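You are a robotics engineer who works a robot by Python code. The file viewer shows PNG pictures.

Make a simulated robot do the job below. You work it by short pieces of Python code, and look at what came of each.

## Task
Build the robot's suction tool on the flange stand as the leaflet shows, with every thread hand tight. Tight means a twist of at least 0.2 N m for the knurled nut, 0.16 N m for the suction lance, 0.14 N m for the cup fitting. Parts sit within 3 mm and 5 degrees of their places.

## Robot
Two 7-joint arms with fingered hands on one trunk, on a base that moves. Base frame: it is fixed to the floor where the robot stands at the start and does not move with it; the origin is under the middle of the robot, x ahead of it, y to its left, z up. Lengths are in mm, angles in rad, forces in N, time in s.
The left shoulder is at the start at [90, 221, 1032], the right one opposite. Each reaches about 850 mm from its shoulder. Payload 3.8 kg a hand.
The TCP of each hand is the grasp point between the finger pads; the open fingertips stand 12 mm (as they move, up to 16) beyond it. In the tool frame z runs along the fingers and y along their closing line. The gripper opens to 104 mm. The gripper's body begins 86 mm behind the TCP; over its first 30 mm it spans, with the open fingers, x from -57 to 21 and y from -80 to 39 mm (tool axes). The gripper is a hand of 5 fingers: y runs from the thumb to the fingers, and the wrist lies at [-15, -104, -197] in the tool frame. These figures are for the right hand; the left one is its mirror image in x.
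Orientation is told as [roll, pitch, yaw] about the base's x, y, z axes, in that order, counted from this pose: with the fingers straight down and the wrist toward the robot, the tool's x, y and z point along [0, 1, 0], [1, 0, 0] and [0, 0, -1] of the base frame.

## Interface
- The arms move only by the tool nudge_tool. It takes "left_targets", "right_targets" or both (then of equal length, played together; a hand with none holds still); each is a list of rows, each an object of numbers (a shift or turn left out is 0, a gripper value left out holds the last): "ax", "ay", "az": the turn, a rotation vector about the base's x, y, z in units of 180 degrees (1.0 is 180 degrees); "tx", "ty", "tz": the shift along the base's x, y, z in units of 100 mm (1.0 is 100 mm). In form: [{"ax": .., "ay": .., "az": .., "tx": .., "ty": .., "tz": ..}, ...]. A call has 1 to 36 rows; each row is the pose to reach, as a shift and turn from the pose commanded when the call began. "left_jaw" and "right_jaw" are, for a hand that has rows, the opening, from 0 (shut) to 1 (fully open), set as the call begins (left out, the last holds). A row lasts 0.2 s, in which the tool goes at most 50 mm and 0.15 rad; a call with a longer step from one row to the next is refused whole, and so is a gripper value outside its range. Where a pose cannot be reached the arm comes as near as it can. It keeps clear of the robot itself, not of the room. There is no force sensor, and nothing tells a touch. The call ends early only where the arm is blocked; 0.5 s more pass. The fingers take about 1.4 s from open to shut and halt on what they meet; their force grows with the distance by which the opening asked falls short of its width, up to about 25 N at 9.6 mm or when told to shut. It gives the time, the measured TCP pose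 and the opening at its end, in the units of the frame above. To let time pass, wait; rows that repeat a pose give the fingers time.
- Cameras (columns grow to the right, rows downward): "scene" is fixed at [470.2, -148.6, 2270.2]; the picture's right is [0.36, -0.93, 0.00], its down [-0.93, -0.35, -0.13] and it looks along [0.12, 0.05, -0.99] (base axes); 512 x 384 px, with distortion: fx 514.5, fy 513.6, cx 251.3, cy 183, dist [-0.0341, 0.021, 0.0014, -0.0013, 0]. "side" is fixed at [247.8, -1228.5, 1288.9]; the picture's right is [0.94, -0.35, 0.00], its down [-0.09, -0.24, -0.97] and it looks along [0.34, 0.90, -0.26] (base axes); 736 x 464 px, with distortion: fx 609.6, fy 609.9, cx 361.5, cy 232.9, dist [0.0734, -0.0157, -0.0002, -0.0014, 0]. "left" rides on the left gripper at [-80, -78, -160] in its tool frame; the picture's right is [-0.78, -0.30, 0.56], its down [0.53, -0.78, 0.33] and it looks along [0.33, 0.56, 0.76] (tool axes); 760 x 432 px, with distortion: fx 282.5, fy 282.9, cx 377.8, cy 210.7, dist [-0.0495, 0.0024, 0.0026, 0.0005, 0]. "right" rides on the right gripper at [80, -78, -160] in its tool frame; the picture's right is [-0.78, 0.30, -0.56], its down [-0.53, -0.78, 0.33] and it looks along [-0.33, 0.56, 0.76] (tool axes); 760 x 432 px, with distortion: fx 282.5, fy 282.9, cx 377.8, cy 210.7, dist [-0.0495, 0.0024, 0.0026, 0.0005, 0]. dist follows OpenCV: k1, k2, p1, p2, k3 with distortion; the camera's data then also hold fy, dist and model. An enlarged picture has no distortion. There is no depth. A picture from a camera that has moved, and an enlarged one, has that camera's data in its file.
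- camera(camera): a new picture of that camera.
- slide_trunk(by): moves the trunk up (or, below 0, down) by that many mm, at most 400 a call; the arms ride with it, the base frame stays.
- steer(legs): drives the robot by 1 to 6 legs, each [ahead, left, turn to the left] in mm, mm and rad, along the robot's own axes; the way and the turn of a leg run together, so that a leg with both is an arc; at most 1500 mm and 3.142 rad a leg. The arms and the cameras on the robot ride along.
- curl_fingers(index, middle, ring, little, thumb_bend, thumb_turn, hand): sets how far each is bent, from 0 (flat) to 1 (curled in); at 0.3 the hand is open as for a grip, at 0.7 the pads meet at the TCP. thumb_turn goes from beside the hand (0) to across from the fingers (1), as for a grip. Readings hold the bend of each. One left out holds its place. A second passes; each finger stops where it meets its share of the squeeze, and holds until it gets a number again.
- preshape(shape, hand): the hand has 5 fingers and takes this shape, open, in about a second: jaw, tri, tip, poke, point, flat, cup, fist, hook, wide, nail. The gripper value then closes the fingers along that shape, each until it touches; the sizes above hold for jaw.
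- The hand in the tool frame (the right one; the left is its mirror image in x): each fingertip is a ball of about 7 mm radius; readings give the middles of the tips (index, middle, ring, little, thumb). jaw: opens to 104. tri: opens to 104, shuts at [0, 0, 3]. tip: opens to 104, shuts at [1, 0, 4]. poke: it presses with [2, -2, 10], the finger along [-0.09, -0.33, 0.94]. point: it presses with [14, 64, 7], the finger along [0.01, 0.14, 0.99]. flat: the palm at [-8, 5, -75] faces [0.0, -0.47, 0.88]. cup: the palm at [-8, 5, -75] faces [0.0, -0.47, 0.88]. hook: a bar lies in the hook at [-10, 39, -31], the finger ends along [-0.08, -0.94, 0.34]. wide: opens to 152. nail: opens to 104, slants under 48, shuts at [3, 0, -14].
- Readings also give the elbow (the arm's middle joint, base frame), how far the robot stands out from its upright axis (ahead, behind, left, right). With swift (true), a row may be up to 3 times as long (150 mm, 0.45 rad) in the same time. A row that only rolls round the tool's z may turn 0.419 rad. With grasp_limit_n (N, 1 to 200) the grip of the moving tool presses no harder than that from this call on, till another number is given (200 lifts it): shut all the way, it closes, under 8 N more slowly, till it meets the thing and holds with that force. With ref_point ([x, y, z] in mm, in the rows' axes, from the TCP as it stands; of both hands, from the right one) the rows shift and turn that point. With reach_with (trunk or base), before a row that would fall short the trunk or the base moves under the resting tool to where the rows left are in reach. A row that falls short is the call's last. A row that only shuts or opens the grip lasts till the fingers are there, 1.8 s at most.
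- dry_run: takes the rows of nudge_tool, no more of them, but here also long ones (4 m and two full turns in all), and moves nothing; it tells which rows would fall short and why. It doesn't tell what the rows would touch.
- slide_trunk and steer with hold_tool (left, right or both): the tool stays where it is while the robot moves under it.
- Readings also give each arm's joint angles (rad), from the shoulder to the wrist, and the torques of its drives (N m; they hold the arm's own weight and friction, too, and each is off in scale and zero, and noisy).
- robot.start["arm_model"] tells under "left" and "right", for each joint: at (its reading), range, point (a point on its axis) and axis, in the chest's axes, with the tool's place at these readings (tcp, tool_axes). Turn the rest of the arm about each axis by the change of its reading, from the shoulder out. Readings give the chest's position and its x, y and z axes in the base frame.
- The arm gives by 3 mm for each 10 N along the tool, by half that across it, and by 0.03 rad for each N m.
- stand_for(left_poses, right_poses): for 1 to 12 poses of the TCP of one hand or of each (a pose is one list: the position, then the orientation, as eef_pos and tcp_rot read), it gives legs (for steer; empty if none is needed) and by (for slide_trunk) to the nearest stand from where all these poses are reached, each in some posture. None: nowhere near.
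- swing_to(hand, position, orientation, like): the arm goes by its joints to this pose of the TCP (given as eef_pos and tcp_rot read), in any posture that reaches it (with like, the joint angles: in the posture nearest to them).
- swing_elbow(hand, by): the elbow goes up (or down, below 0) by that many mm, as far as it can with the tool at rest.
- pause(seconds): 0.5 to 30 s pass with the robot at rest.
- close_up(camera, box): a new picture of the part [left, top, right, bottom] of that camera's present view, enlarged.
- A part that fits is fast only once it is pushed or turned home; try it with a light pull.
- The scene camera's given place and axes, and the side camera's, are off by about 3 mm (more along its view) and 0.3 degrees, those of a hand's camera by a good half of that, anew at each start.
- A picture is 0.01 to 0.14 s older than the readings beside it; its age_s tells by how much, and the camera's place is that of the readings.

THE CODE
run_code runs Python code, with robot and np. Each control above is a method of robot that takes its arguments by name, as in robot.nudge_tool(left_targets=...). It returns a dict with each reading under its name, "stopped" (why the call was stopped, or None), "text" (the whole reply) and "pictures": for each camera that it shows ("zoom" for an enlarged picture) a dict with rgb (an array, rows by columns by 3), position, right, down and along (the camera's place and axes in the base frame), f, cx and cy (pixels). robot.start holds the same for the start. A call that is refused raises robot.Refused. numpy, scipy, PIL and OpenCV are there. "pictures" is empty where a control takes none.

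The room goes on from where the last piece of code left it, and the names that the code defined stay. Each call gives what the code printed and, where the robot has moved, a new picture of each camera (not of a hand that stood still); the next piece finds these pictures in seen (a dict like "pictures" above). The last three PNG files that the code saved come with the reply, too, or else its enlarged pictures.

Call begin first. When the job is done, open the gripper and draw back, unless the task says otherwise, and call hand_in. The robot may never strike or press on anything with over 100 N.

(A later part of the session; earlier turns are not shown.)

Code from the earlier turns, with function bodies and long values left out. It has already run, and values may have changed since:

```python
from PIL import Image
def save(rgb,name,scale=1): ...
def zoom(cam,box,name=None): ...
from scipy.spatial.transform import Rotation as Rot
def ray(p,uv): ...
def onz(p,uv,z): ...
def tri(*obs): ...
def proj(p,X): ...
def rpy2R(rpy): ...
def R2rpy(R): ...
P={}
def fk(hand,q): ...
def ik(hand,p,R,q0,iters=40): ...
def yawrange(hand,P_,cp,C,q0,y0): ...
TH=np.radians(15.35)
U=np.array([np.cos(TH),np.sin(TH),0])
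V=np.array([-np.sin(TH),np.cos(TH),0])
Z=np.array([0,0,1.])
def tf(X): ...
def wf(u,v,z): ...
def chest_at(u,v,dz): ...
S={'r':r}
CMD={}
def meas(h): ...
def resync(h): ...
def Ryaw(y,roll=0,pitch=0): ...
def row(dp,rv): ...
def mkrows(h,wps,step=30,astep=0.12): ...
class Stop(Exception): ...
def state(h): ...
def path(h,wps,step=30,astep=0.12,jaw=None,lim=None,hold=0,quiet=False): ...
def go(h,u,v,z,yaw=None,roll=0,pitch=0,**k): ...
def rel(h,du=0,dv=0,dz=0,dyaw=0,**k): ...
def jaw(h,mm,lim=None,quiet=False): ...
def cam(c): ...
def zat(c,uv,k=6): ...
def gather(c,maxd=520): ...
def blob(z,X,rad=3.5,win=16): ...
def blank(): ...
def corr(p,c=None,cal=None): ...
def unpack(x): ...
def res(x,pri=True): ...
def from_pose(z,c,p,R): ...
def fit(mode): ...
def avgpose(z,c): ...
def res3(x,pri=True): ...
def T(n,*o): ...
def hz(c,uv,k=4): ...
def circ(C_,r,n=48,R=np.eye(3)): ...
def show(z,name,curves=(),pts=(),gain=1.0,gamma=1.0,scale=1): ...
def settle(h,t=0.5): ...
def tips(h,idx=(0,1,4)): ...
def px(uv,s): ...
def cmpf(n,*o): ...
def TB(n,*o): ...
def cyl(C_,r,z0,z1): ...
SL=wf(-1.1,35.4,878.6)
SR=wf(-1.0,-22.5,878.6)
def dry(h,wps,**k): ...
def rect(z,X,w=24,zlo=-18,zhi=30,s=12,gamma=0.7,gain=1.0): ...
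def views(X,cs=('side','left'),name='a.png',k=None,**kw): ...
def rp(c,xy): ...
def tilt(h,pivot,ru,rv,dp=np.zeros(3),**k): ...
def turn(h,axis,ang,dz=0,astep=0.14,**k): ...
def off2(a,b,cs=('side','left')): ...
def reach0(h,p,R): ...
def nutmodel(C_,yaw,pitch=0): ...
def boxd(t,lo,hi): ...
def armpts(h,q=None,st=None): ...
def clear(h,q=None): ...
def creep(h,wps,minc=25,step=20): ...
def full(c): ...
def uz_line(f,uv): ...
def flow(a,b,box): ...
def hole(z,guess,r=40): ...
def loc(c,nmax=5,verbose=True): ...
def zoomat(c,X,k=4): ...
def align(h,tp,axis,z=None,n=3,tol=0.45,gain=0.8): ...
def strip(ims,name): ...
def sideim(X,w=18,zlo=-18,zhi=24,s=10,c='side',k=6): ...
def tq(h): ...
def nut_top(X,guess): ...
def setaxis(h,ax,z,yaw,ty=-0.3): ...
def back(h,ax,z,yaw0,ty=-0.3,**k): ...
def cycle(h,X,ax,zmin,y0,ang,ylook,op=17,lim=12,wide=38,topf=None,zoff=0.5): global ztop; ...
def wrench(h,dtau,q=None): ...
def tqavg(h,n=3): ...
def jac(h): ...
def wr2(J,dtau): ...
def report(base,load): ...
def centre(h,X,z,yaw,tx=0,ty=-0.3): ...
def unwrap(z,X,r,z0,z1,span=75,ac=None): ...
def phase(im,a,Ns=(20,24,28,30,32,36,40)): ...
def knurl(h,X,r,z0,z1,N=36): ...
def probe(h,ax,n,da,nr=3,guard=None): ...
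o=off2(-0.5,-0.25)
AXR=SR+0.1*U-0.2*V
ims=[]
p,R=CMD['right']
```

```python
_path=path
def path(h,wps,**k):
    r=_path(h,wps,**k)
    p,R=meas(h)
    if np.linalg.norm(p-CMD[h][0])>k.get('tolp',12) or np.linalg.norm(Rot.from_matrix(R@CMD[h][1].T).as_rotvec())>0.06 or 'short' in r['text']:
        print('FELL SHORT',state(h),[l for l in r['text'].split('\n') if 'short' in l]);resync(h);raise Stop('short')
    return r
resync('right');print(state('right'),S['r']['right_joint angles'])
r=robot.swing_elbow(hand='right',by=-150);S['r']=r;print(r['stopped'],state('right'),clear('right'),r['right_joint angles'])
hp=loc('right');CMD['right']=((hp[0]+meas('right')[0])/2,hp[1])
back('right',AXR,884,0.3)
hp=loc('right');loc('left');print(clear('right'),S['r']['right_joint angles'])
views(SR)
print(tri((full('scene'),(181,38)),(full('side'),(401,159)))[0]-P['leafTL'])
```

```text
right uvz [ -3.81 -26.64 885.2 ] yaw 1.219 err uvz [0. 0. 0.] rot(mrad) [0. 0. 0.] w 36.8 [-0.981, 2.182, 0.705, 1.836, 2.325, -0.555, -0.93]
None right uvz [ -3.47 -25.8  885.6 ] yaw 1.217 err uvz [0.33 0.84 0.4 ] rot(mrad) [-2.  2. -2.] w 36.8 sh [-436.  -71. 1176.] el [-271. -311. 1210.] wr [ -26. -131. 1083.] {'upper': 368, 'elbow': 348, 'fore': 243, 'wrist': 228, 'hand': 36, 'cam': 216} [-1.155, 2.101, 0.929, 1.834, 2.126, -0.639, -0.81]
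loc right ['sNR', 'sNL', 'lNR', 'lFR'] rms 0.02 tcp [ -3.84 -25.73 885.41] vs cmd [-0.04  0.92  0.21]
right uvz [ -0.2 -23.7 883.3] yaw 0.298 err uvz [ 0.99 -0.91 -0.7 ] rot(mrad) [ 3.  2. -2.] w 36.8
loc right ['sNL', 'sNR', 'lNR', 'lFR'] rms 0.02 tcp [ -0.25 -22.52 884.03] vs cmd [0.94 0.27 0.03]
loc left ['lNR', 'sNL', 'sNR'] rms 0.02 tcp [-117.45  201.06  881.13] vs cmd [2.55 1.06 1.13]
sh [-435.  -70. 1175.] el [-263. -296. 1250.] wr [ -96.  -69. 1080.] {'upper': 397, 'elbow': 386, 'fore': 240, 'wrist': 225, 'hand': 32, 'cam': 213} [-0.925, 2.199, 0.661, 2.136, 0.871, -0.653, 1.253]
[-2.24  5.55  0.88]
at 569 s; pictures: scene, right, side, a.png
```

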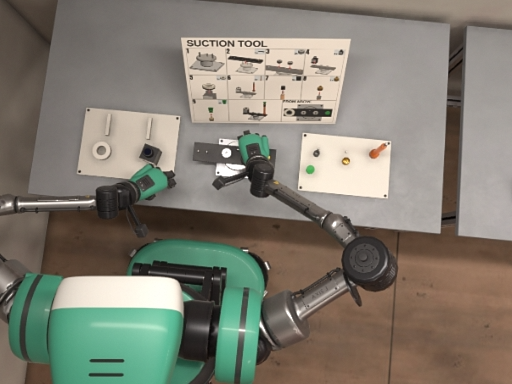

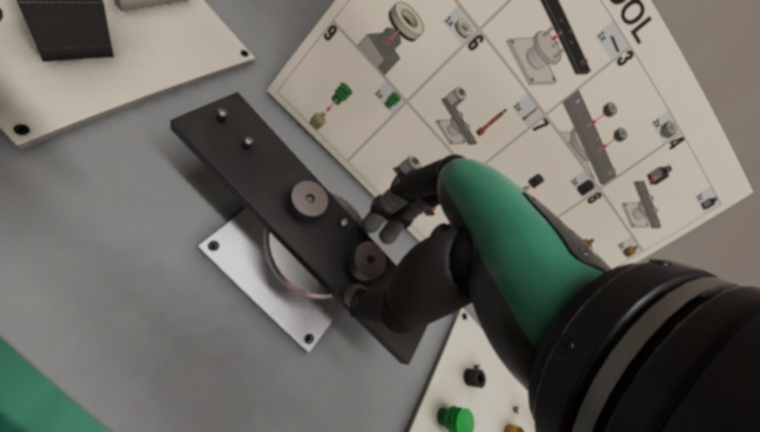

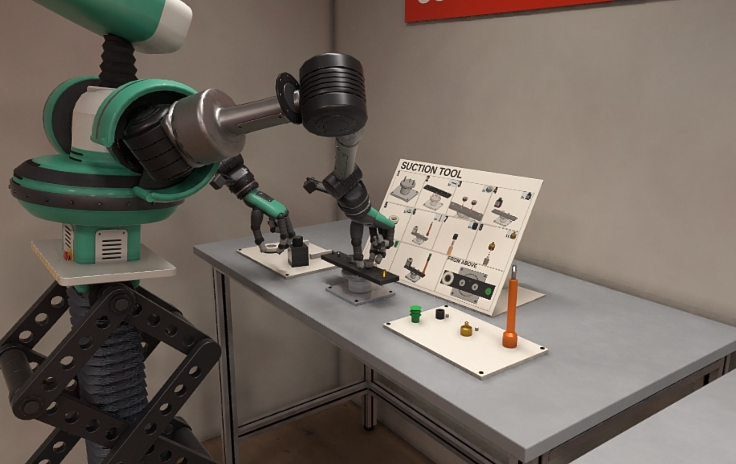

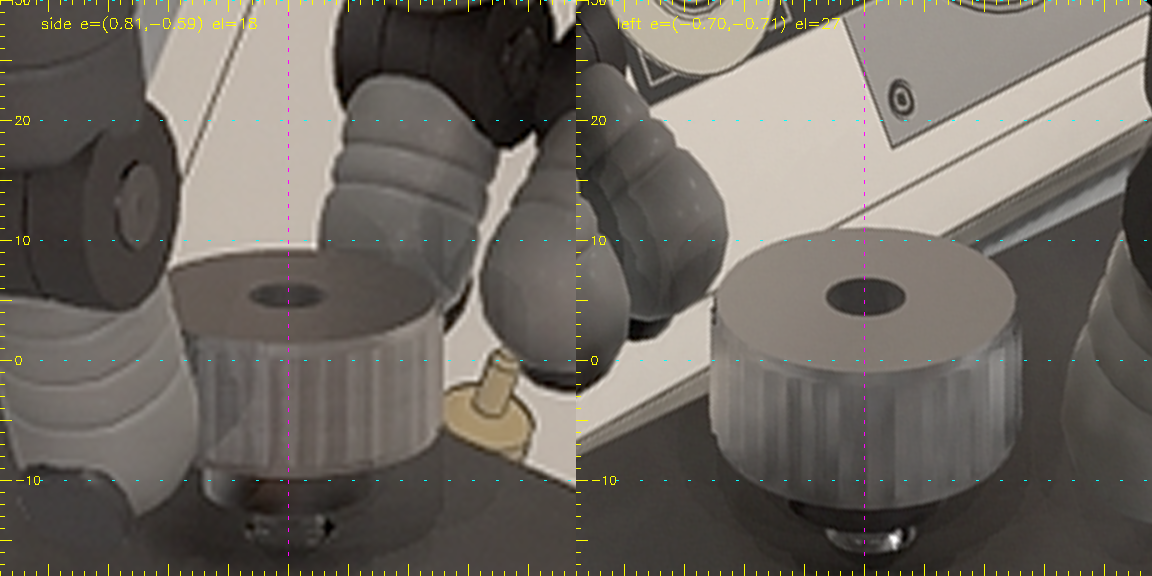

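```python
rel('right',dz=70,step=15,quiet=True)
go('right',-60,-200,1080,0.3)
print(S['r']['right_joint angles'],clear('right'))
p,R=meas('right')
C_=np.array(S['r']['chest axes']).T;cp_=np.array(S['r']['chest position'])
q,ok=ik('right',C_.T@(p-cp_),C_.T@R,[1.5,1.2,-0.9,2.1,1.5,-1.6,0.5]);print(q,ok,clear('right',q))
r=robot.swing_to(hand='right',position=[float(a) for a in p],orientation=[0.,0.,float(TH+0.3)],like=[float(a) for a in q]);S['r']=r
print(r['stopped'],r['right_joint angles'],clear('right'));CMD['right']=(p,Ryaw(0.3));print(state('right'))
```

```text
right uvz [ -59.7  -202.31 1080.2 ] yaw 0.303 err uvz [ 0.3  -2.31  0.2 ] rot(mrad) [4. 0. 3.] w 36.8
[-0.164, 1.346, 0.7, 2.157, 1.506, -1.401, 0.171] sh [-435.  -70. 1180.] el [-426. -359. 1129.] wr [-154. -248. 1278.] {'upper': 366, 'elbow': 346, 'fore': 375, 'wrist': 423, 'hand': 231, 'cam': 411}
[ 1.28  1.76 -0.9   2.16  1.7  -1.12  0.16] True sh [-435.  -70. 1180.] el [-457. -361. 1209.] wr [-155. -249. 1277.] {'upper': 412, 'elbow': 428, 'fore': 423, 'wrist': 422, 'hand': 230, 'cam': 410}
None [1.234, 1.761, -0.836, 2.159, 1.7, -1.129, 0.168] sh [-435.  -70. 1176.] el [-457. -361. 1208.] wr [-156. -247. 1279.] {'upper': 408, 'elbow': 427, 'fore': 424, 'wrist': 423, 'hand': 231, 'cam': 411}
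right uvz [ -59.92 -203.5  1081.8 ] yaw 0.296 err uvz [-0.22 -1.18  1.6 ] rot(mrad) [-1. -0. -4.] w 36.8
at 576 s; pictures: scene, right, side
```

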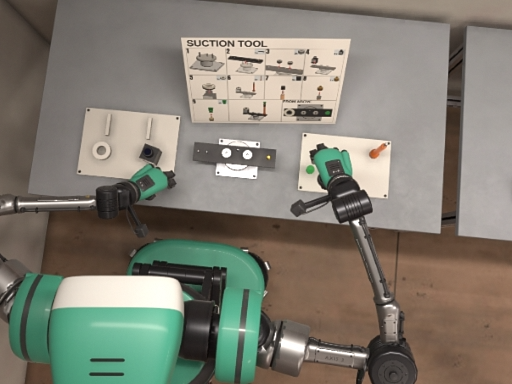

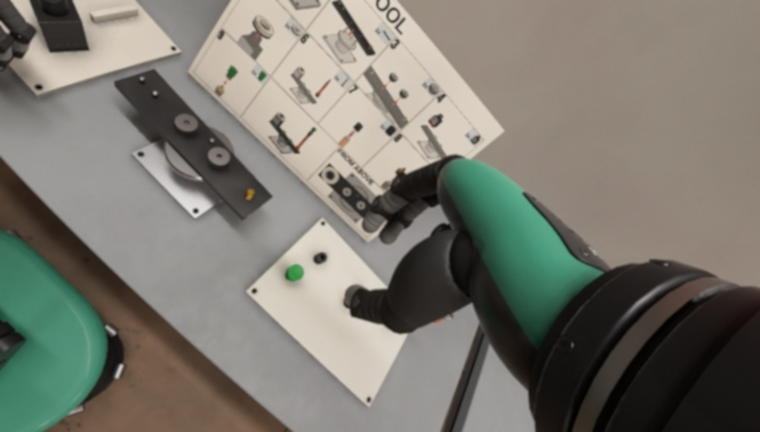

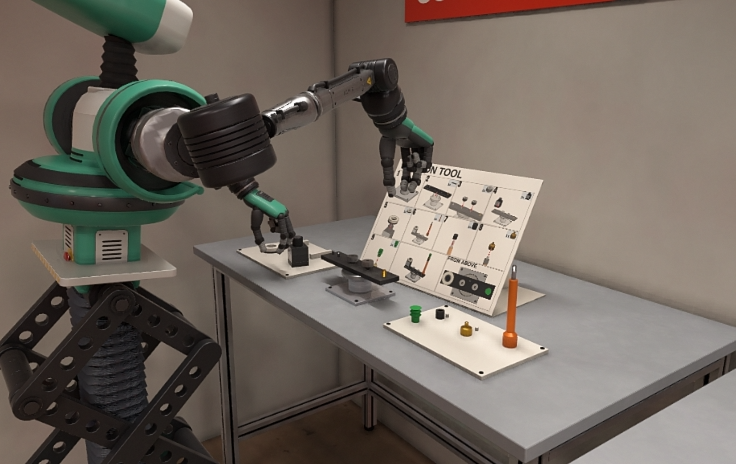

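```python
r=robot.swing_elbow(hand='right',by=-110);S['r']=r;print(r['stopped'],clear('right'),r['right_joint angles'])
go('right',-1.3,-22.5,950,0.3,step=20);print(clear('right'),S['r']['right_joint angles'])
go('right',-1.3,-22.5,905,0.3,step=10);print(clear('right'),S['r']['right_joint angles'])
for y in (1.2,2.1,0.7,-0.6,0.3):
    p,R=CMD['right'];y0=R2rpy(R)[2]-TH
    turn('right',SR,y-y0);print('   ',tf(S['r']['right_elbow']),S['r']['right_joint angles'])
```

```text
None sh [-434.  -71. 1174.] el [-427. -361. 1131.] wr [-155. -248. 1277.] {'upper': 368, 'elbow': 348, 'fore': 376, 'wrist': 422, 'hand': 230, 'cam': 410} [2.908, 1.772, -2.363, 2.159, 1.525, -1.393, 0.18]
right uvz [ -2.03 -22.05 948.7 ] yaw 0.296 err uvz [-0.73  0.45 -1.3 ] rot(mrad) [-2.  2. -4.] w 36.8
sh [-432.  -70. 1168.] el [-290. -319. 1231.] wr [ -96.  -66. 1147.] {'upper': 390, 'elbow': 374, 'fore': 307, 'wrist': 292, 'hand': 99, 'cam': 279} [2.222, 1.094, -2.217, 2.197, 1.124, -0.866, 0.979]
right uvz [ -1.11 -22.1  904.2 ] yaw 0.296 err uvz [ 0.19  0.4  -0.8 ] rot(mrad) [-3.  1. -4.] w 36.8
sh [-432.  -71. 1166.] el [-281. -320. 1209.] wr [ -97.  -68. 1103.] {'upper': 370, 'elbow': 350, 'fore': 262, 'wrist': 247, 'hand': 55, 'cam': 235} [2.08, 1.091, -2.196, 2.178, 0.977, -0.827, 1.045]
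right uvz [ -0.97 -22.34 904.5 ] yaw 1.200 err uvz [ 0.22  0.39 -0.5 ] rot(mrad) [-1.  0.  0.] w 36.8
    [-275.56 -319.66 1186.9 ] [1.929, 1.101, -2.019, 1.878, 1.995, -0.759, -0.665]
right uvz [ -1.05 -23.04 903.8 ] yaw 2.105 err uvz [-0.12 -0.25 -1.2 ] rot(mrad) [ 6. -0.  5.] w 36.8
    [-214.49 -265.29 1173.8 ] [1.763, 0.829, -1.852, 1.457, 2.314, -1.344, -1.648]
right uvz [ -0.86 -21.96 905.2 ] yaw 0.700 err uvz [0.42 0.66 0.2 ] rot(mrad) [ 2. -1.  0.] w 36.8
    [-292.02 -326.34 1195.8 ] [2.084, 1.15, -2.173, 2.089, 1.393, -0.651, 0.305]
right uvz [ -1.   -21.71 904.5 ] yaw -0.599 err uvz [ 0.19  0.55 -0.5 ] rot(mrad) [ 2. -2.  1.] w 36.8
    [-215.73 -267.54 1195.3 ] [1.922, 0.829, -1.986, 2.135, 0.955, -1.51, 1.986]
right uvz [  0.3  -22.28 905.5 ] yaw 0.304 err uvz [1.6  0.22 0.5 ] rot(mrad) [-2. -3.  4.] w 36.8
    [-285.68 -323.62 1195.7 ] [1.986, 1.121, -2.086, 2.178, 0.972, -0.862, 1.002]
at 593 s; pictures: scene, right, side
```

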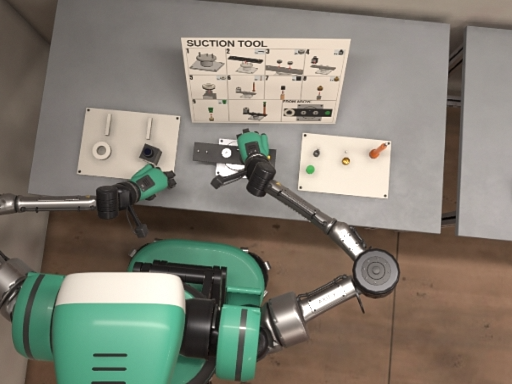

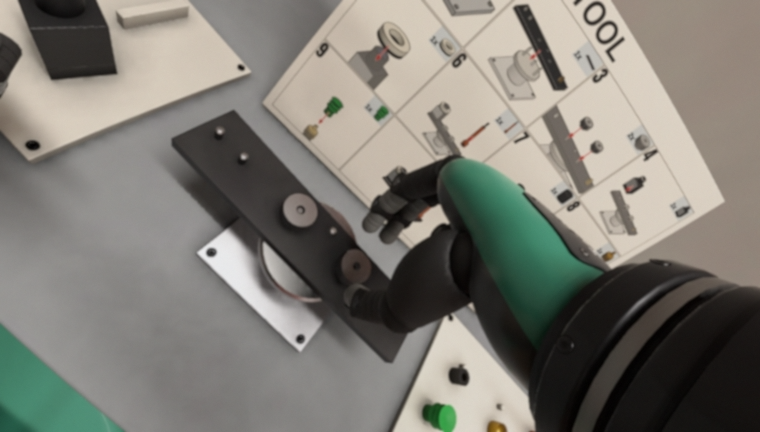

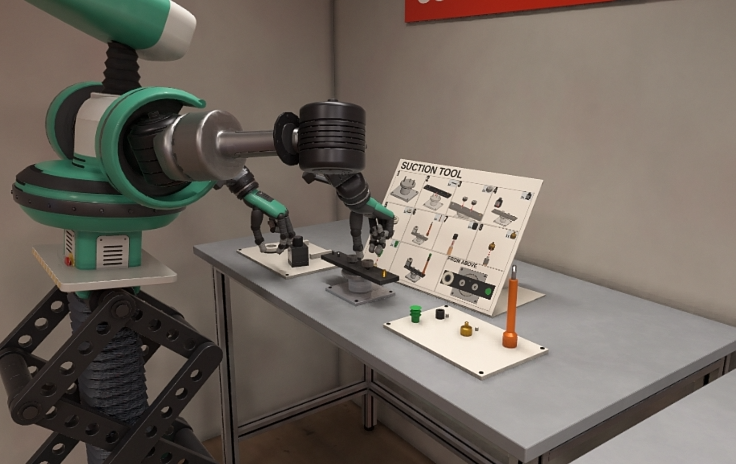

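```python
r=robot.swing_elbow(hand='right',by=-30);S['r']=r
AXR=SR-0.4*U-0.3*V
back('right',AXR,884.4,0.3,step=6)
ztop=884.0;ims=[]
for i in range(12):
    im,d=cycle('right',SR,AXR,881.7,2.1,2.7,0.1);ims.append(im[60:,20:340])
    if i>0 and d>-0.12: break
print(clear('right'),S['r']['right_joint angles'])
strip(ims[-4:],'a.png')
```

```text
right uvz [ -1.5  -23.54 884.  ] yaw 0.302 err uvz [ 0.18 -0.66 -0.4 ] rot(mrad) [ 1. -2.  2.] w 36.8
top before stroke 883.93 d -0.07 | right uvz [ -0.13 -23.09 883.9 ] yaw -0.600 err uvz [ 1.51 -0.46 -0.13] rot(mrad) [2. 1. 0.] w 20.1 [-0.92 -0.32 -0.03] [[7.8, 16.1, 3.1], [-9.0, 15.6, 4.2], [0.5, -19.1, 3.3]]
top before stroke 883.45 d -0.48 | right uvz [ -0.67 -23.15 884.2 ] yaw -0.595 err uvz [ 0.98 -0.52  0.65] rot(mrad) [-4. -4.  5.] w 19.1 [-0.67 -0.02  0.  ] [[8.7, 16.4, 3.6], [-7.8, 16.1, 4.0], [-0.5, -18.5, 3.5]]
top before stroke 883.05 d -0.4 | right uvz [ -1.68 -21.94 883.9 ] yaw -0.604 err uvz [-0.04  0.69  0.75] rot(mrad) [ 2. -2. -4.] w 19.2 [-0.24 -0.46 -0.08] [[9.3, 15.9, 4.3], [-9.5, 14.9, 3.8], [-0.7, -16.9, 2.5]]
top before stroke 882.65 d -0.4 | right uvz [ -0.58 -22.45 882.3 ] yaw -0.599 err uvz [ 1.07  0.18 -0.45] rot(mrad) [3. 1. 1.] w 18.3 [-0.39 -0.19 -0.04] [[8.9, 16.6, 4.2], [-8.6, 15.3, 3.9], [0.5, -18.2, 4.0]]
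top before stroke 882.2 d -0.45 | right uvz [ -0.78 -22.81 881.7 ] yaw -0.601 err uvz [ 0.87 -0.18 -0.6 ] rot(mrad) [ 2.  1. -1.] w 19.5 [-0.2  -0.39 -0.07] [[9.5, 14.4, 3.9], [-9.6, 16.7, 4.3], [0.6, -17.9, 2.7]]
top before stroke 881.82 d -0.38 | right uvz [ -1.31 -22.46 882.3 ] yaw -0.599 err uvz [0.34 0.17 0.38] rot(mrad) [ 4. -4.  1.] w 19.5 [-0.26 -0.49 -0.05] [[8.7, 14.2, 4.3], [-8.4, 15.2, 3.8], [0.8, -18.5, 3.1]]
top before stroke 881.38 d -0.44 | right uvz [ -1.25 -22.99 881.3 ] yaw -0.600 err uvz [ 0.4  -0.36 -0.18] rot(mrad) [3. 2. 0.] w 19.2 [-0.6  -0.22 -0.04] [[8.1, 16.0, 3.9], [-8.8, 16.9, 4.1], [0.2, -18.2, 2.8]]
top before stroke 880.91 d -0.47 | right uvz [ -1.48 -22.72 882.1 ] yaw -0.597 err uvz [ 0.16 -0.09  0.8 ] rot(mrad) [ 2. -5.  3.] w 19.9 [-0.02 -0.56 -0.09] [[8.5, 15.9, 5.0], [-9.8, 16.3, 4.0], [0.2, -19.2, 3.0]]
top before stroke 880.58 d -0.32 | right uvz [ -1.65 -21.43 880.7 ] yaw -0.595 err uvz [-0.   1.2 -0.6] rot(mrad) [1. 0. 5.] w 19.7 [-0.15 -0.77 -0.05] [[8.5, 16.5, 4.3], [-10.0, 17.8, 3.9], [2.7, -17.4, 2.6]]
top before stroke 880.47 d -0.11 | right uvz [ -0.07 -22.48 881.4 ] yaw -0.604 err uvz [1.58 0.15 0.1 ] rot(mrad) [-2. -1. -4.] w 17.1 [-0.03 -0.61 -0.02] [[9.9, 15.1, 4.2], [-8.2, 17.2, 3.9], [-0.9, -19.0, 3.5]]
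sh [-433.  -69. 1170.] el [-214. -265. 1180.] wr [ -95.   26. 1080.] {'upper': 328, 'elbow': 308, 'fore': 240, 'wrist': 225, 'hand': 33, 'cam': 213} [1.785, 0.822, -1.951, 2.098, 0.857, -1.511, 1.995]
at 722 s; pictures: scene, right, side, a.png
```

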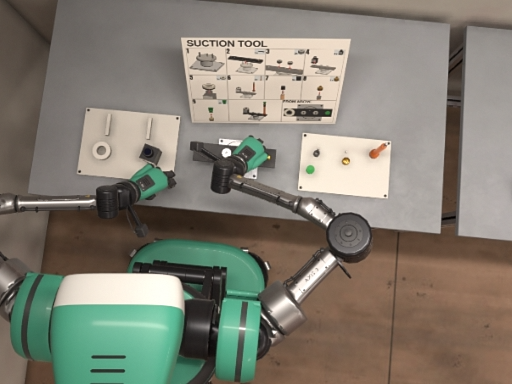

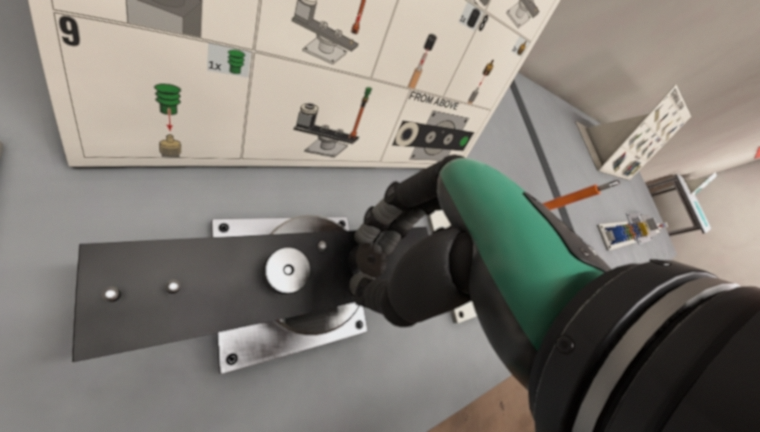

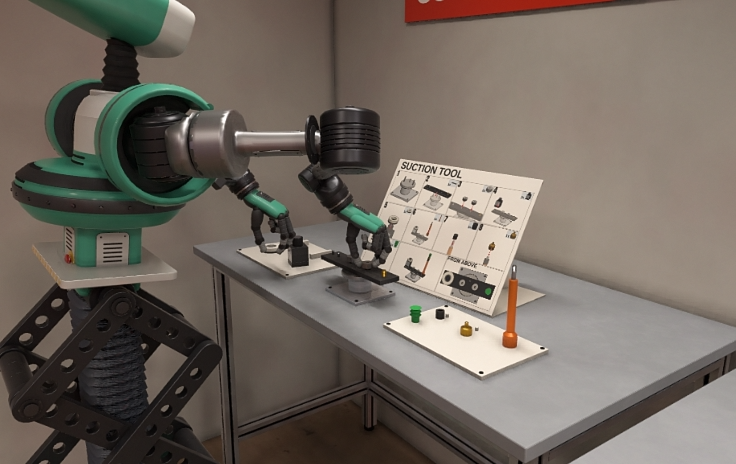

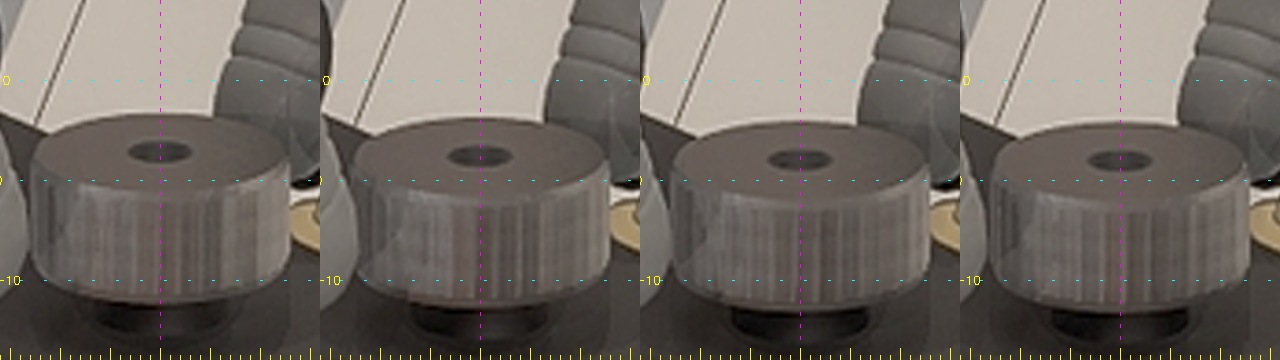

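```python
def tighten(h,X,z,y0,n=4,da=0.1,op=0,wide=38,guard=12,tx=0,base=None,ax=None,ty=-0.3):
    if ax is None: ax=centre(h,X,z,y0,tx=tx,ty=ty)
    c0=CMD[h]
    if base is None:
        turn(h,ax,0.1,quiet=True);turn(h,ax,-0.1,quiet=True)
        base=probe(h,ax,n,da,nr=4)
        turn(h,ax,n*da+0.1,quiet=True)
    else: turn(h,ax,0.1,quiet=True)
    turn(h,ax,-0.1,quiet=True)
    jaw(h,op,lim=200,quiet=True)
    load=probe(h,ax,n,da,nr=2,guard=guard);report(base,load)
    jaw(h,wide,quiet=True);turn(h,ax,len(load)*da,quiet=True)
    return base,ax
jaw('right',38,quiet=True)
back('right',AXR,881.5,0.3,quiet=True)
print('knurl',knurl('left',SR,13,869.5,880.5)[0],nut_top(SR,880.4)[0])
b_=ax_=None
for i in range(3):
    b_,ax_=tighten('right',SR,880.5,0.3,base=b_,ax=ax_)
    print('knurl',knurl('left',SR,13,869.5,880.5)[0],nut_top(SR,880.4)[0])
```

```text
knurl (np.float64(7.6), np.float64(2.5)) 880.4827481359786
centred, left over [ 0.39 -0.49 -0.32]
dtau [-0.31 -0.24 -0.02] wrench [ 0.9  -1.2   2.   -0.02 -0.01 -0.03] [[10.4, 12.8, 4.1], [-9.8, 13.9, 4.4], [-0.8, -16.6, 3.0]] 13.6
dtau [-0.15 -0.46  0.04] wrench [ 1.33 -1.46 -0.7   0.   -0.   -0.13] [[10.4, 12.8, 4.1], [-9.8, 13.9, 4.4], [-1.5, -16.9, 3.1]] 13.5
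dtau [-0.3  -0.66  0.06] wrench [ 1.22 -2.49  1.55 -0.   -0.   -0.18] [[6.6, 14.3, 4.5], [-9.8, 13.9, 4.4], [-2.8, -17.8, 3.5]] 13.5
dtau [-0.26 -0.79  0.06] wrench [ 1.21 -3.12  1.98  0.    0.02 -0.18] [[6.6, 14.3, 4.5], [-9.8, 13.9, 4.4], [-1.8, -17.2, 2.1]] 13.9
knurl (np.float64(5.8), np.float64(0.7)) 880.4352494254593
dtau [-0.03  0.05  0.05] wrench [ 0.89  1.02 -1.3  -0.02 -0.   -0.05] [[9.2, 15.0, 4.2], [-10.1, 13.2, 4.1], [-2.5, -17.7, 1.6]] 16.0
dtau [-0.09  0.05  0.18] wrench [ 0.66  0.8   0.78 -0.01  0.   -0.18] [[9.2, 15.0, 4.2], [-11.6, 13.1, 3.5], [-3.0, -17.0, 1.7]] 15.8
dtau [-0.19 -0.4   0.07] wrench [ 1.42 -1.37  0.33  0.01  0.01 -0.14] [[9.8, 13.9, 4.2], [-11.1, 14.4, 4.0], [-1.3, -17.1, 1.9]] 15.8
dtau [-0.28 -0.47  0.09] wrench [ 1.71 -1.48  0.79 -0.    0.01 -0.16] [[9.8, 13.9, 4.2], [-11.1, 14.4, 4.0], [-2.3, -17.4, 2.1]] 15.4
knurl (np.float64(6.0), np.float64(0.2)) 880.4498072408824
dtau [-0.24 -0.68 -0.06] wrench [ 1.18 -2.64  0.02 -0.02 -0.01 -0.07] [[9.6, 13.3, 4.1], [-8.5, 16.3, 3.2], [-1.4, -17.7, 2.0]] 16.8
dtau [-0.38 -0.56 -0.01] wrench [ 1.76 -2.26  1.14 -0.   -0.   -0.09] [[10.3, 13.6, 4.2], [-10.9, 16.3, 3.1], [-0.7, -18.2, 1.9]] 16.5
dtau [-0.36 -1.11 -0.06] wrench [ 1.49 -4.7   1.64 -0.   -0.   -0.13] [[11.0, 12.6, 3.8], [-10.9, 16.3, 3.1], [-1.4, -16.5, 2.1]] 15.9
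dtau [-0.34 -1.18 -0.01] wrench [ 1.74 -4.58  1.12 -0.01 -0.01 -0.19] [[9.0, 13.1, 3.8], [-10.9, 16.3, 3.1], [-1.4, -16.5, 2.1]] 16.4
knurl (np.float64(5.1), np.float64(-0.3)) 880.4465762407605
at 763 s; pictures: scene, right, side, 1225_zoom.png, 1226_zoom.png, 1227_zoom.png
```

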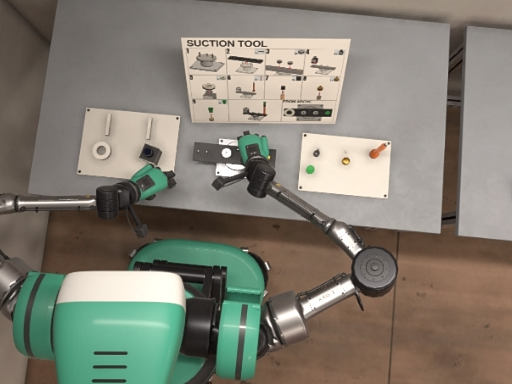

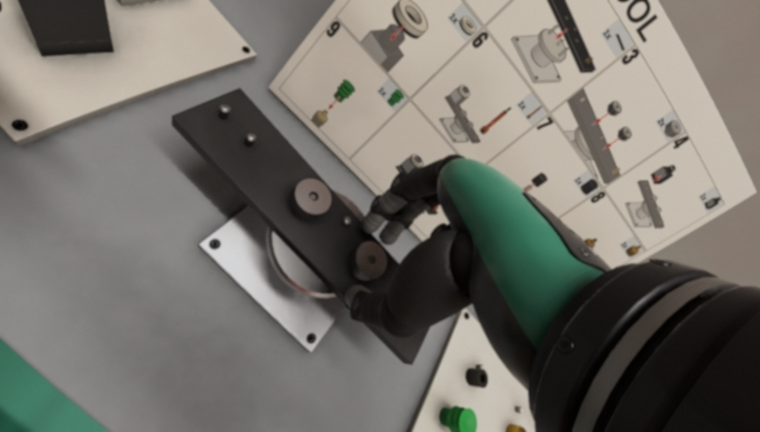

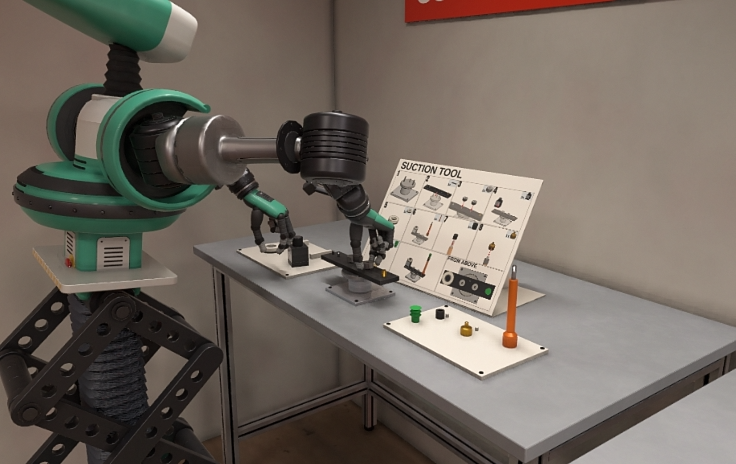

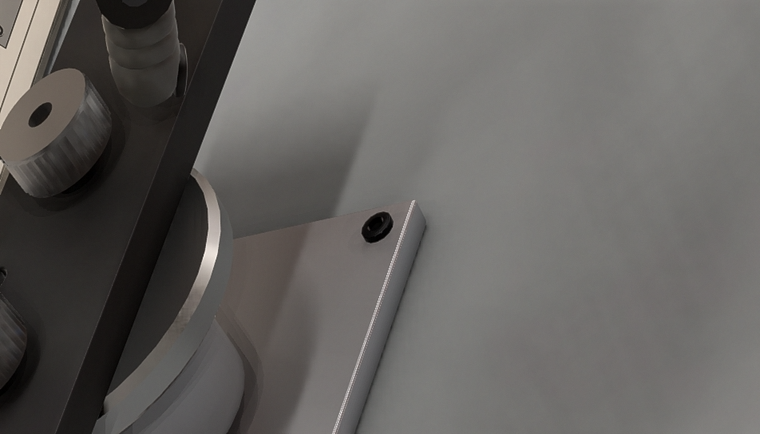

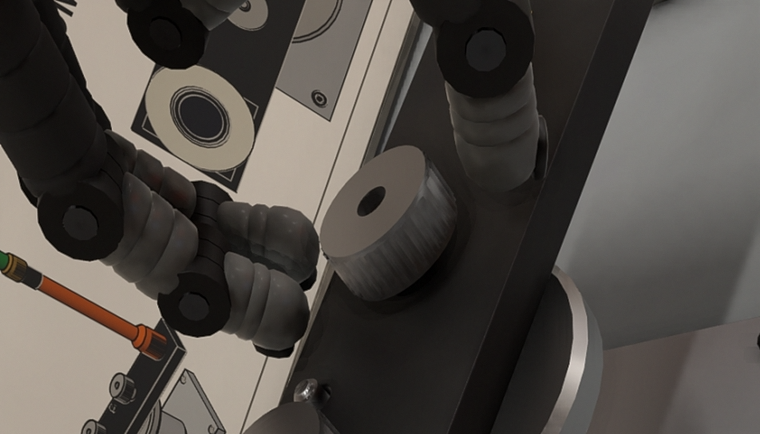

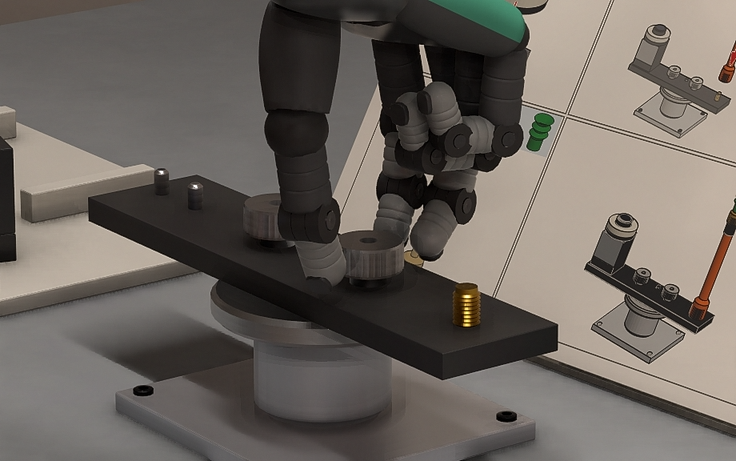

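```python
def kn(X,r=13,z0=869.5,z1=880.5,N=36,span=40,c='left'):
    z=zoomat(c,np.array([X[0],X[1],(z0+z1)/2]),6);im,a=unwrap(z,X,r,z0,z1,span=span);return phase(im,a,[N])[N],im
def tighten2(h,ax,n,da,piv,op,X=None,base=None,wide=38,guard=11,kw={}):
    p,R=CMD[h];a2=ax+R@np.array([0,-piv,0])
    if base is None:
        turn(h,a2,0.1,quiet=True);turn(h,a2,-0.1,quiet=True)
        base=probe(h,a2,n,da,nr=4);turn(h,a2,n*da+0.1,quiet=True)
    else: turn(h,a2,0.1,quiet=True)
    turn(h,a2,-0.1,quiet=True)
    jaw(h,op,lim=200,quiet=True);k=0;ims=[]
    for b in base[:n]:
        l=probe(h,a2,1,da,nr=2)[0];k+=1
        ph,im=kn(X,**kw) if X is not None else (None,None);ims.append(im)
        print('wrench',wr2(l[1],l[0]-b[0]),l[2],l[3],None if ph is None else (float(ph[0]),float(ph[1])))
        if l[3]<guard: break
    jaw(h,wide,quiet=True);turn(h,a2,k*da,quiet=True)
    if X is not None: Image.fromarray((255*(np.vstack(ims)/255.)**0.5).astype(np.uint8)).save('a.png')
    return base
turn('right',ax_,0.3,quiet=True)
loc('left');print(kn(SR)[0])
b2=tighten2('right',ax_,7,0.1,6,0,SR)
turn('right',ax_,-0.3,quiet=True)
print('knurl',kn(SR)[0],nut_top(SR,880.4)[0])
```

```text
loc left ['lNR', 'sNL', 'sNR'] rms 0.01 tcp [-117.31  200.79  881.06] vs cmd [2.69 0.79 1.06]
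(np.float64(4.5), np.float64(-0.1))
wrench [-1.52 -2.16  1.83 -0.01 -0.01 -0.08] [[9.1, 13.9, 3.7], [-9.2, 14.1, 4.7], [-0.9, -17.9, 2.3]] 16.4 (4.3, 1.1)
wrench [ 0.29 -3.25  1.63  0.   -0.   -0.1 ] [[9.1, 12.7, 4.1], [-9.2, 14.1, 4.7], [-1.6, -18.0, 1.1]] 16.4 (4.4, 0.3)
wrench [ 1.2  -4.27  1.31 -0.01 -0.   -0.23] [[8.1, 13.2, 4.1], [-8.2, 15.5, 3.7], [-1.6, -18.0, 1.1]] 16.0 (3.5, -4.1)
wrench [ 0.33 -4.5   1.98  0.01  0.01 -0.2 ] [[8.4, 14.3, 3.9], [-8.2, 15.5, 3.7], [-0.4, -16.7, 2.2]] 16.2 (3.6, -1.3)
wrench [ 1.34 -4.31  1.42 -0.    0.01 -0.2 ] [[8.1, 14.3, 4.2], [-8.2, 15.5, 3.7], [-0.8, -16.8, 1.6]] 16.2 (4.5, 2.6)
wrench [ 0.31 -4.35  1.11  0.   -0.   -0.22] [[8.1, 14.3, 4.2], [-8.3, 13.9, 4.4], [0.5, -17.5, 1.5]] 16.2 (6.1, -2.1)
wrench [ 2.07 -5.25  0.12 -0.01 -0.01 -0.28] [[8.1, 14.3, 4.2], [-8.3, 13.9, 4.4], [0.5, -17.5, 1.5]] 16.2 (7.7, 3.9)
knurl (np.float64(3.5), np.float64(2.4)) 880.4245713008404
at 792 s; pictures: scene, side, a.png
```

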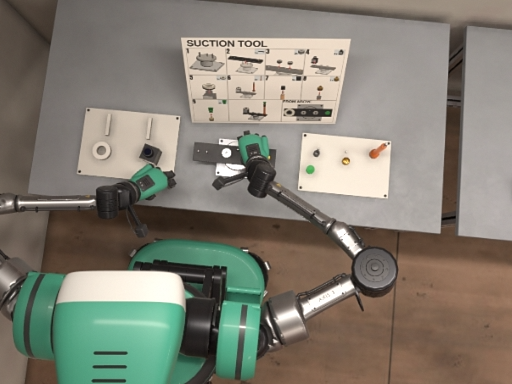

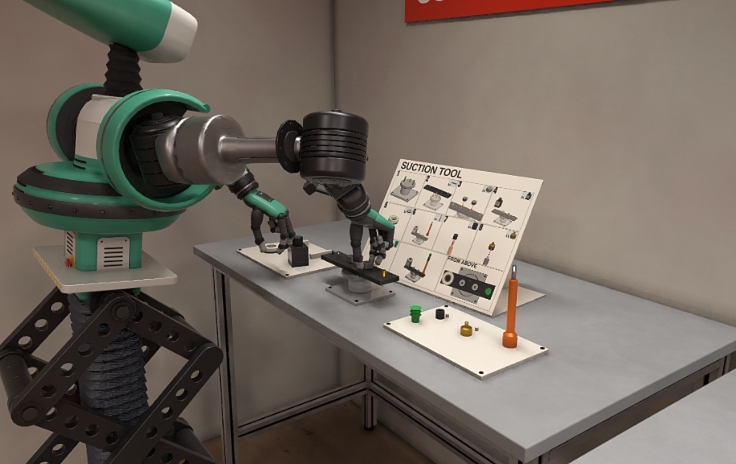

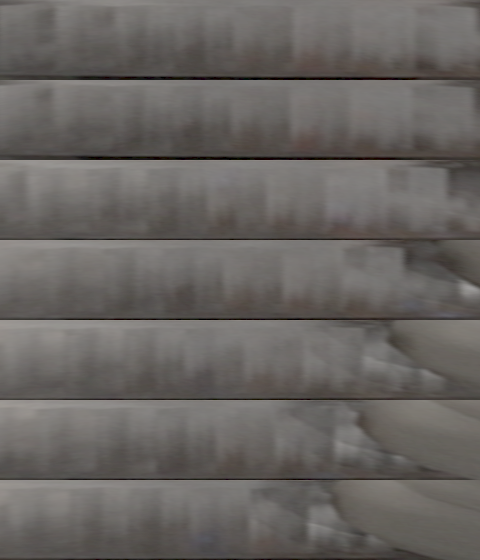

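```python
turn('right',ax_,0.3,quiet=True)
b2=tighten2('right',ax_,7,0.1,6,0,SR,base=b2)
turn('right',ax_,-0.3,quiet=True)
print('knurl',kn(SR)[0],nut_top(SR,880.4)[0])
```

```text
wrench [ 1.15 -1.17  2.02 -0.    0.01 -0.01] [[10.2, 12.5, 3.9], [-9.1, 14.6, 2.4], [-0.3, -17.3, 2.8]] 14.7 (3.1, 2.5)
wrench [ 4.03 -3.4   1.72  0.01  0.01 -0.15] [[8.7, 12.5, 3.7], [-9.1, 14.6, 2.4], [-2.1, -17.0, 2.6]] 14.8 (3.3, 2.0)
wrench [ 4.46 -3.78  0.35 -0.02 -0.01 -0.32] [[8.5, 13.3, 3.6], [-10.7, 15.4, 3.6], [-3.3, -17.1, 2.0]] 14.6 (2.2, -2.0)
wrench [ 4.44 -4.38  1.77 -0.01 -0.   -0.33] [[8.3, 13.8, 4.6], [-10.9, 14.7, 2.9], [-2.7, -17.1, 3.3]] 14.5 (3.3, 1.9)
wrench [ 2.8  -5.17  1.11 -0.01 -0.   -0.32] [[8.3, 13.8, 4.6], [-10.9, 14.7, 2.9], [-2.7, -17.1, 3.3]] 14.5 (5.1, -3.7)
wrench [ 2.69 -5.19  0.3  -0.    0.   -0.33] [[8.3, 13.8, 4.6], [-10.9, 14.7, 2.9], [0.1, -16.4, 3.7]] 14.3 (6.7, -0.9)
wrench [ 2.78  6.67 -1.14 -0.   -0.   -0.08] [[8.6, 15.5, 4.8], [-9.7, 9.4, 0.9], [2.8, -17.1, 3.0]] 13.5 (6.3, 5.0)
knurl (np.float64(3.7), np.float64(1.6)) 880.3947115769125
at 807 s; pictures: scene, side, a.png
```

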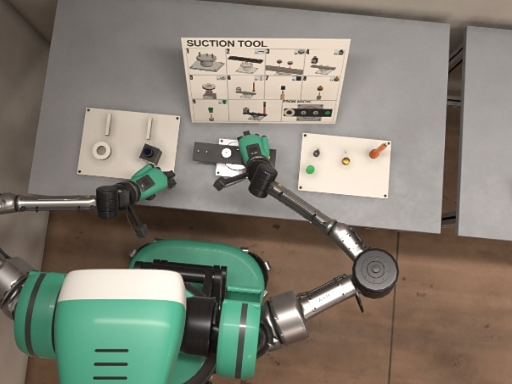

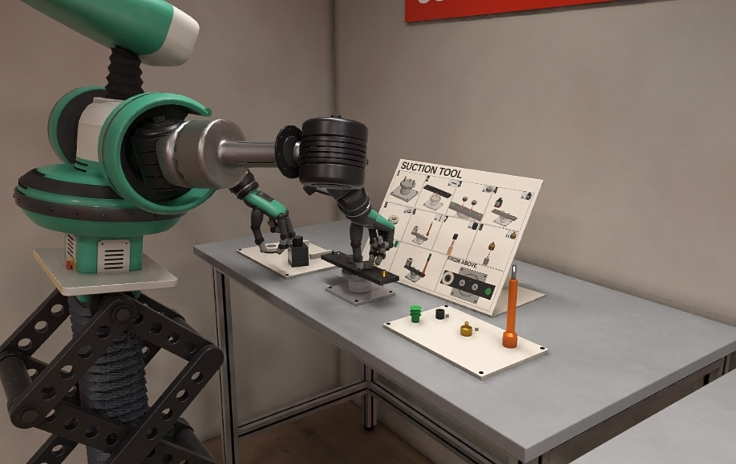

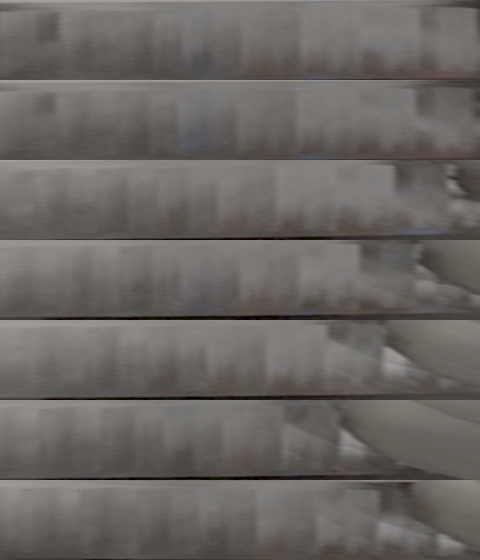

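```python
rel('right',dz=30,step=10,quiet=True)
go('right',-1.5,35.2,910,0.6,step=15,quiet=True)
axL=centre('right',SL,880.5,0.6)
loc('left');print(kn(SL)[0])
b1=tighten2('right',axL,6,0.1,6,0,SL)
turn('right',axL,-0.3,quiet=True)
print('knurl',kn(SL)[0],nut_top(SL,880.4)[0])
```

```text
centred, left over [ 0.48  0.24 -0.73]
loc left ['lNR', 'sNL', 'sNR'] rms 0.03 tcp [-117.48  200.86  880.86] vs cmd [2.52 0.86 0.86]
(np.float64(14.5), np.float64(-1.5))
wrench [ 1.28  0.57 -0.58 -0.    0.   -0.06] [[9.0, 13.6, 4.6], [-9.4, 14.1, 3.6], [-1.8, -17.9, 1.8]] 15.2 (14.8, -0.7)
wrench [ 1.72 -1.54 -0.45  0.01 -0.   -0.13] [[8.2, 14.0, 4.4], [-9.9, 14.4, 3.8], [-3.5, -17.9, 2.2]] 15.4 (15.1, -1.9)
wrench [ 1.28  1.08 -1.42 -0.   -0.   -0.12] [[8.2, 14.0, 4.4], [-9.7, 11.8, 2.7], [-2.4, -18.2, 2.1]] 14.5 (12.9, -2.4)
wrench [-0.88  2.77  0.18 -0.   -0.01 -0.23] [[8.2, 14.0, 4.4], [-9.3, 10.5, 3.1], [-2.2, -16.5, 1.6]] 15.0 (17.4, -1.8)
wrench [-0.19  3.22 -1.81  0.   -0.   -0.24] [[7.3, 13.7, 4.5], [-8.0, 12.1, 3.2], [-3.1, -17.3, 2.7]] 14.6 (15.2, -4.0)
wrench [-0.86  6.    0.29  0.01 -0.   -0.28] [[9.8, 14.1, 4.0], [-8.0, 12.1, 3.2], [-3.1, -17.3, 2.7]] 13.4 (11.0, -0.3)
knurl (np.float64(16.0), np.float64(-4.4)) 880.3879009924916
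at 836 s; pictures: scene, right, side, a.png
```

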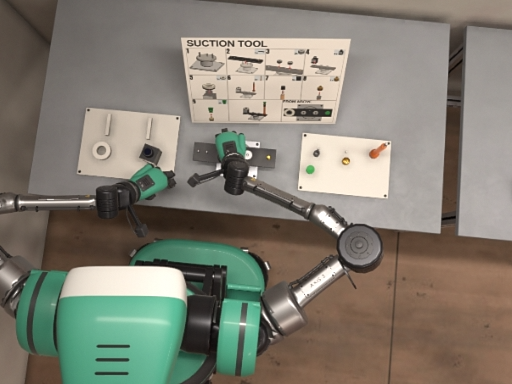

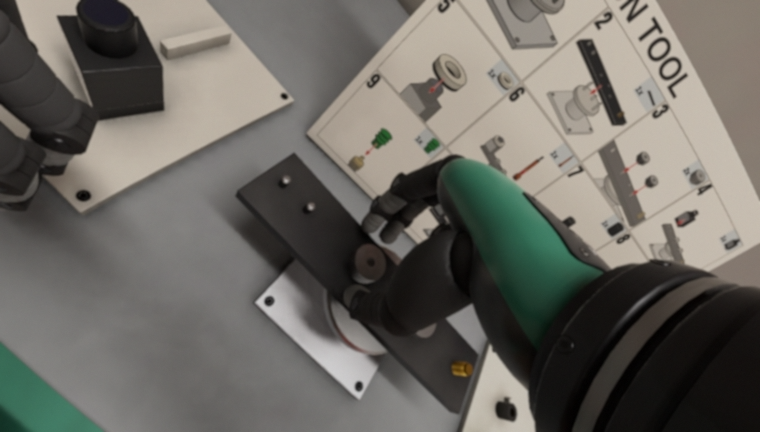

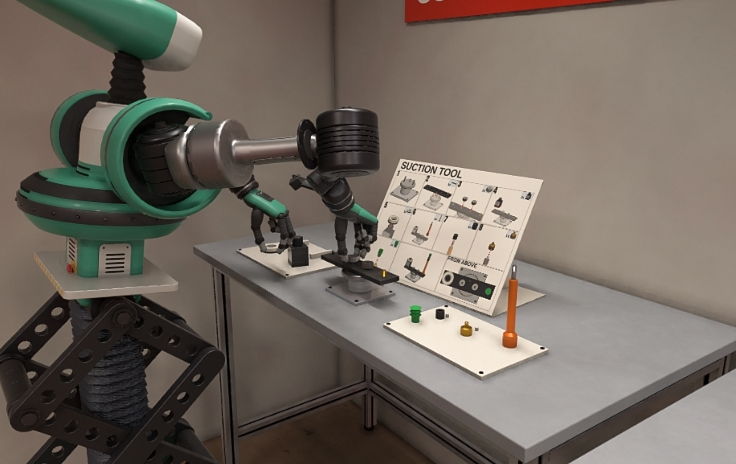

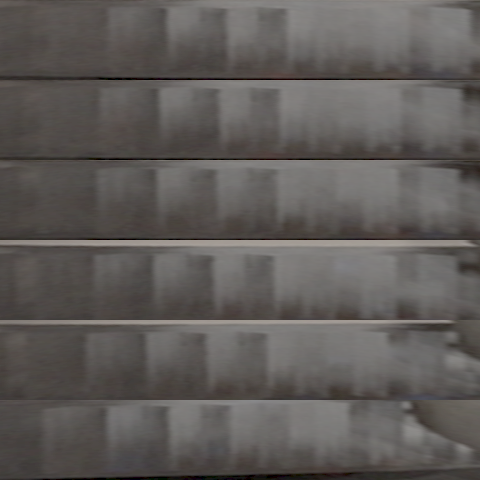

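```python
axL=centre('right',SL,880.5,0.6)
loc('left');print(kn(SL)[0])
b1=tighten2('right',axL,6,0.1,4,0,SL)
turn('right',axL,-0.3,quiet=True)
loc('left');print('knurl',kn(SL)[0],nut_top(SL,880.4)[0])
```

```text
centred, left over [-0.7  -0.22 -0.46]
loc left ['lNR', 'sNL', 'sNR'] rms 0.03 tcp [-117.42  200.87  881.07] vs cmd [2.58 0.87 1.07]
(np.float64(12.6), np.float64(-2.7))
wrench [ 0.27 -2.83  1.7  -0.    0.   -0.1 ] [[9.0, 15.0, 4.0], [-8.7, 13.4, 4.0], [-0.5, -16.9, 1.6]] 16.3 (14.5, -3.2)
wrench [ 1.19 -2.83  1.18 -0.01  0.01 -0.17] [[10.0, 14.2, 4.1], [-7.2, 15.1, 4.2], [-1.8, -16.8, 2.3]] 15.8 (14.5, -3.5)
wrench [-0.47  0.28  2.17  0.01  0.01 -0.1 ] [[10.3, 15.6, 4.1], [-9.0, 11.8, 3.2], [-0.7, -16.3, 1.9]] 15.6 (16.3, -3.7)
wrench [ 0.26  2.71  1.64 -0.   -0.   -0.2 ] [[10.1, 14.5, 3.3], [-10.0, 11.9, 3.3], [-1.9, -16.1, 1.4]] 15.3 (15.1, -4.2)
wrench [-2.2   8.06  1.58  0.01  0.01 -0.11] [[7.7, 16.7, 3.9], [-10.0, 6.0, 1.1], [0.0, -15.9, 2.1]] 14.5 (16.8, 4.9)
wrench [-0.55  8.36  0.93 -0.    0.01 -0.14] [[8.0, 16.6, 4.3], [-10.0, 6.0, 1.1], [-0.7, -15.1, 1.9]] 13.8 (17.5, 4.8)
loc left ['lNR', 'sNL', 'sNR'] rms 0.02 tcp [-117.44  200.85  881.03] vs cmd [2.56 0.85 1.03]
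knurl (np.float64(15.0), np.float64(-3.2)) 880.4419651033647
at 864 s; pictures: scene, side, a.png
```

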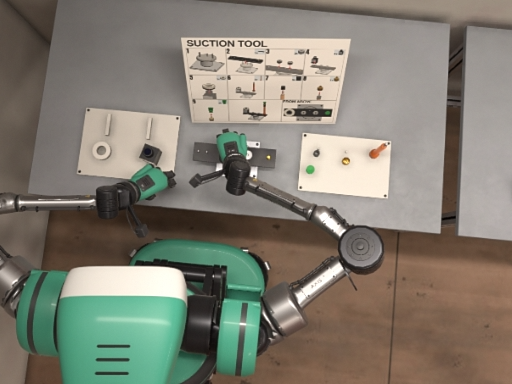

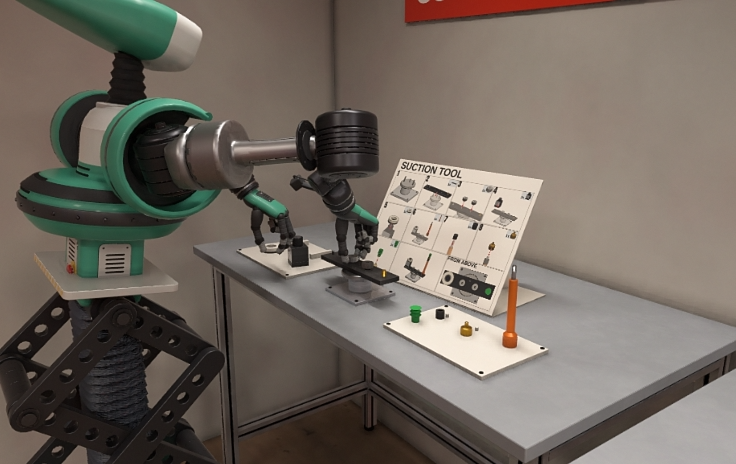

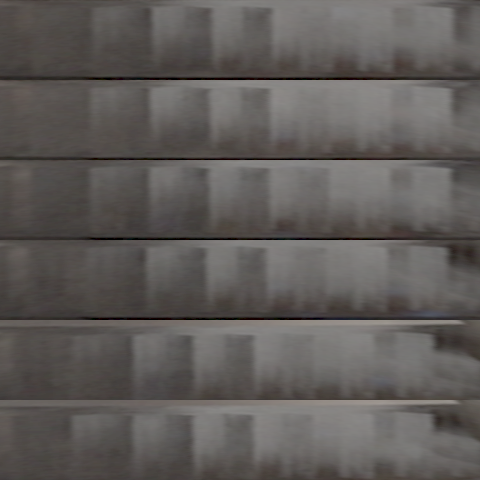

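```python
axL=centre('right',SL,880.5,0.6,tx=1.0)
axL=axL-Ryaw(0.6)@np.array([0,0,0])
loc('left');print(kn(SL)[0])
b1=tighten2('right',axL,7,0.1,3,0,SL)
turn('right',axL,-0.3,quiet=True)
loc('left');print('knurl',kn(SL)[0],nut_top(SL,880.4)[0])
```

```text
centred, left over [ 0.38 -0.27 -0.22]
loc left ['lNR', 'sNL', 'sNR'] rms 0.02 tcp [-117.46  200.83  881.01] vs cmd [2.54 0.83 1.01]
(np.float64(13.9), np.float64(-3.1))
wrench [ 3.27 -0.64  1.94  0.01  0.   -0.1 ] [[9.1, 12.9, 4.1], [-9.2, 14.9, 2.6], [-2.2, -17.2, 2.9]] 14.9 (13.4, -3.3)
wrench [ 3.   -2.29  2.33  0.    0.01 -0.17] [[7.7, 13.9, 4.5], [-8.8, 15.8, 3.1], [-2.8, -17.0, 1.9]] 14.9 (16.0, -3.0)
wrench [ 3.78 -2.94  1.99  0.    0.01 -0.23] [[7.7, 13.9, 4.5], [-8.1, 15.4, 2.7], [-4.0, -17.6, 2.2]] 14.8 (12.6, 3.6)
wrench [ 3.4  -0.92  2.18  0.    0.   -0.29] [[8.2, 13.7, 3.1], [-8.1, 15.4, 2.7], [-2.3, -18.0, 2.5]] 14.9 (13.1, -3.0)
wrench [-9.9  -7.33  0.91  0.   -0.   -0.06] [[7.4, 8.2, 2.9], [-10.7, 9.6, 2.2], [14.3, 5.2, -5.3]] 3.5 (17.2, -3.3)
loc left ['lNR', 'sNL', 'sNR'] rms 0.02 tcp [-117.52  200.95  880.9 ] vs cmd [2.48 0.95 0.9 ]
knurl (np.float64(15.8), np.float64(-1.7)) 880.4204694764652
at 891 s; pictures: scene, side, a.png
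```

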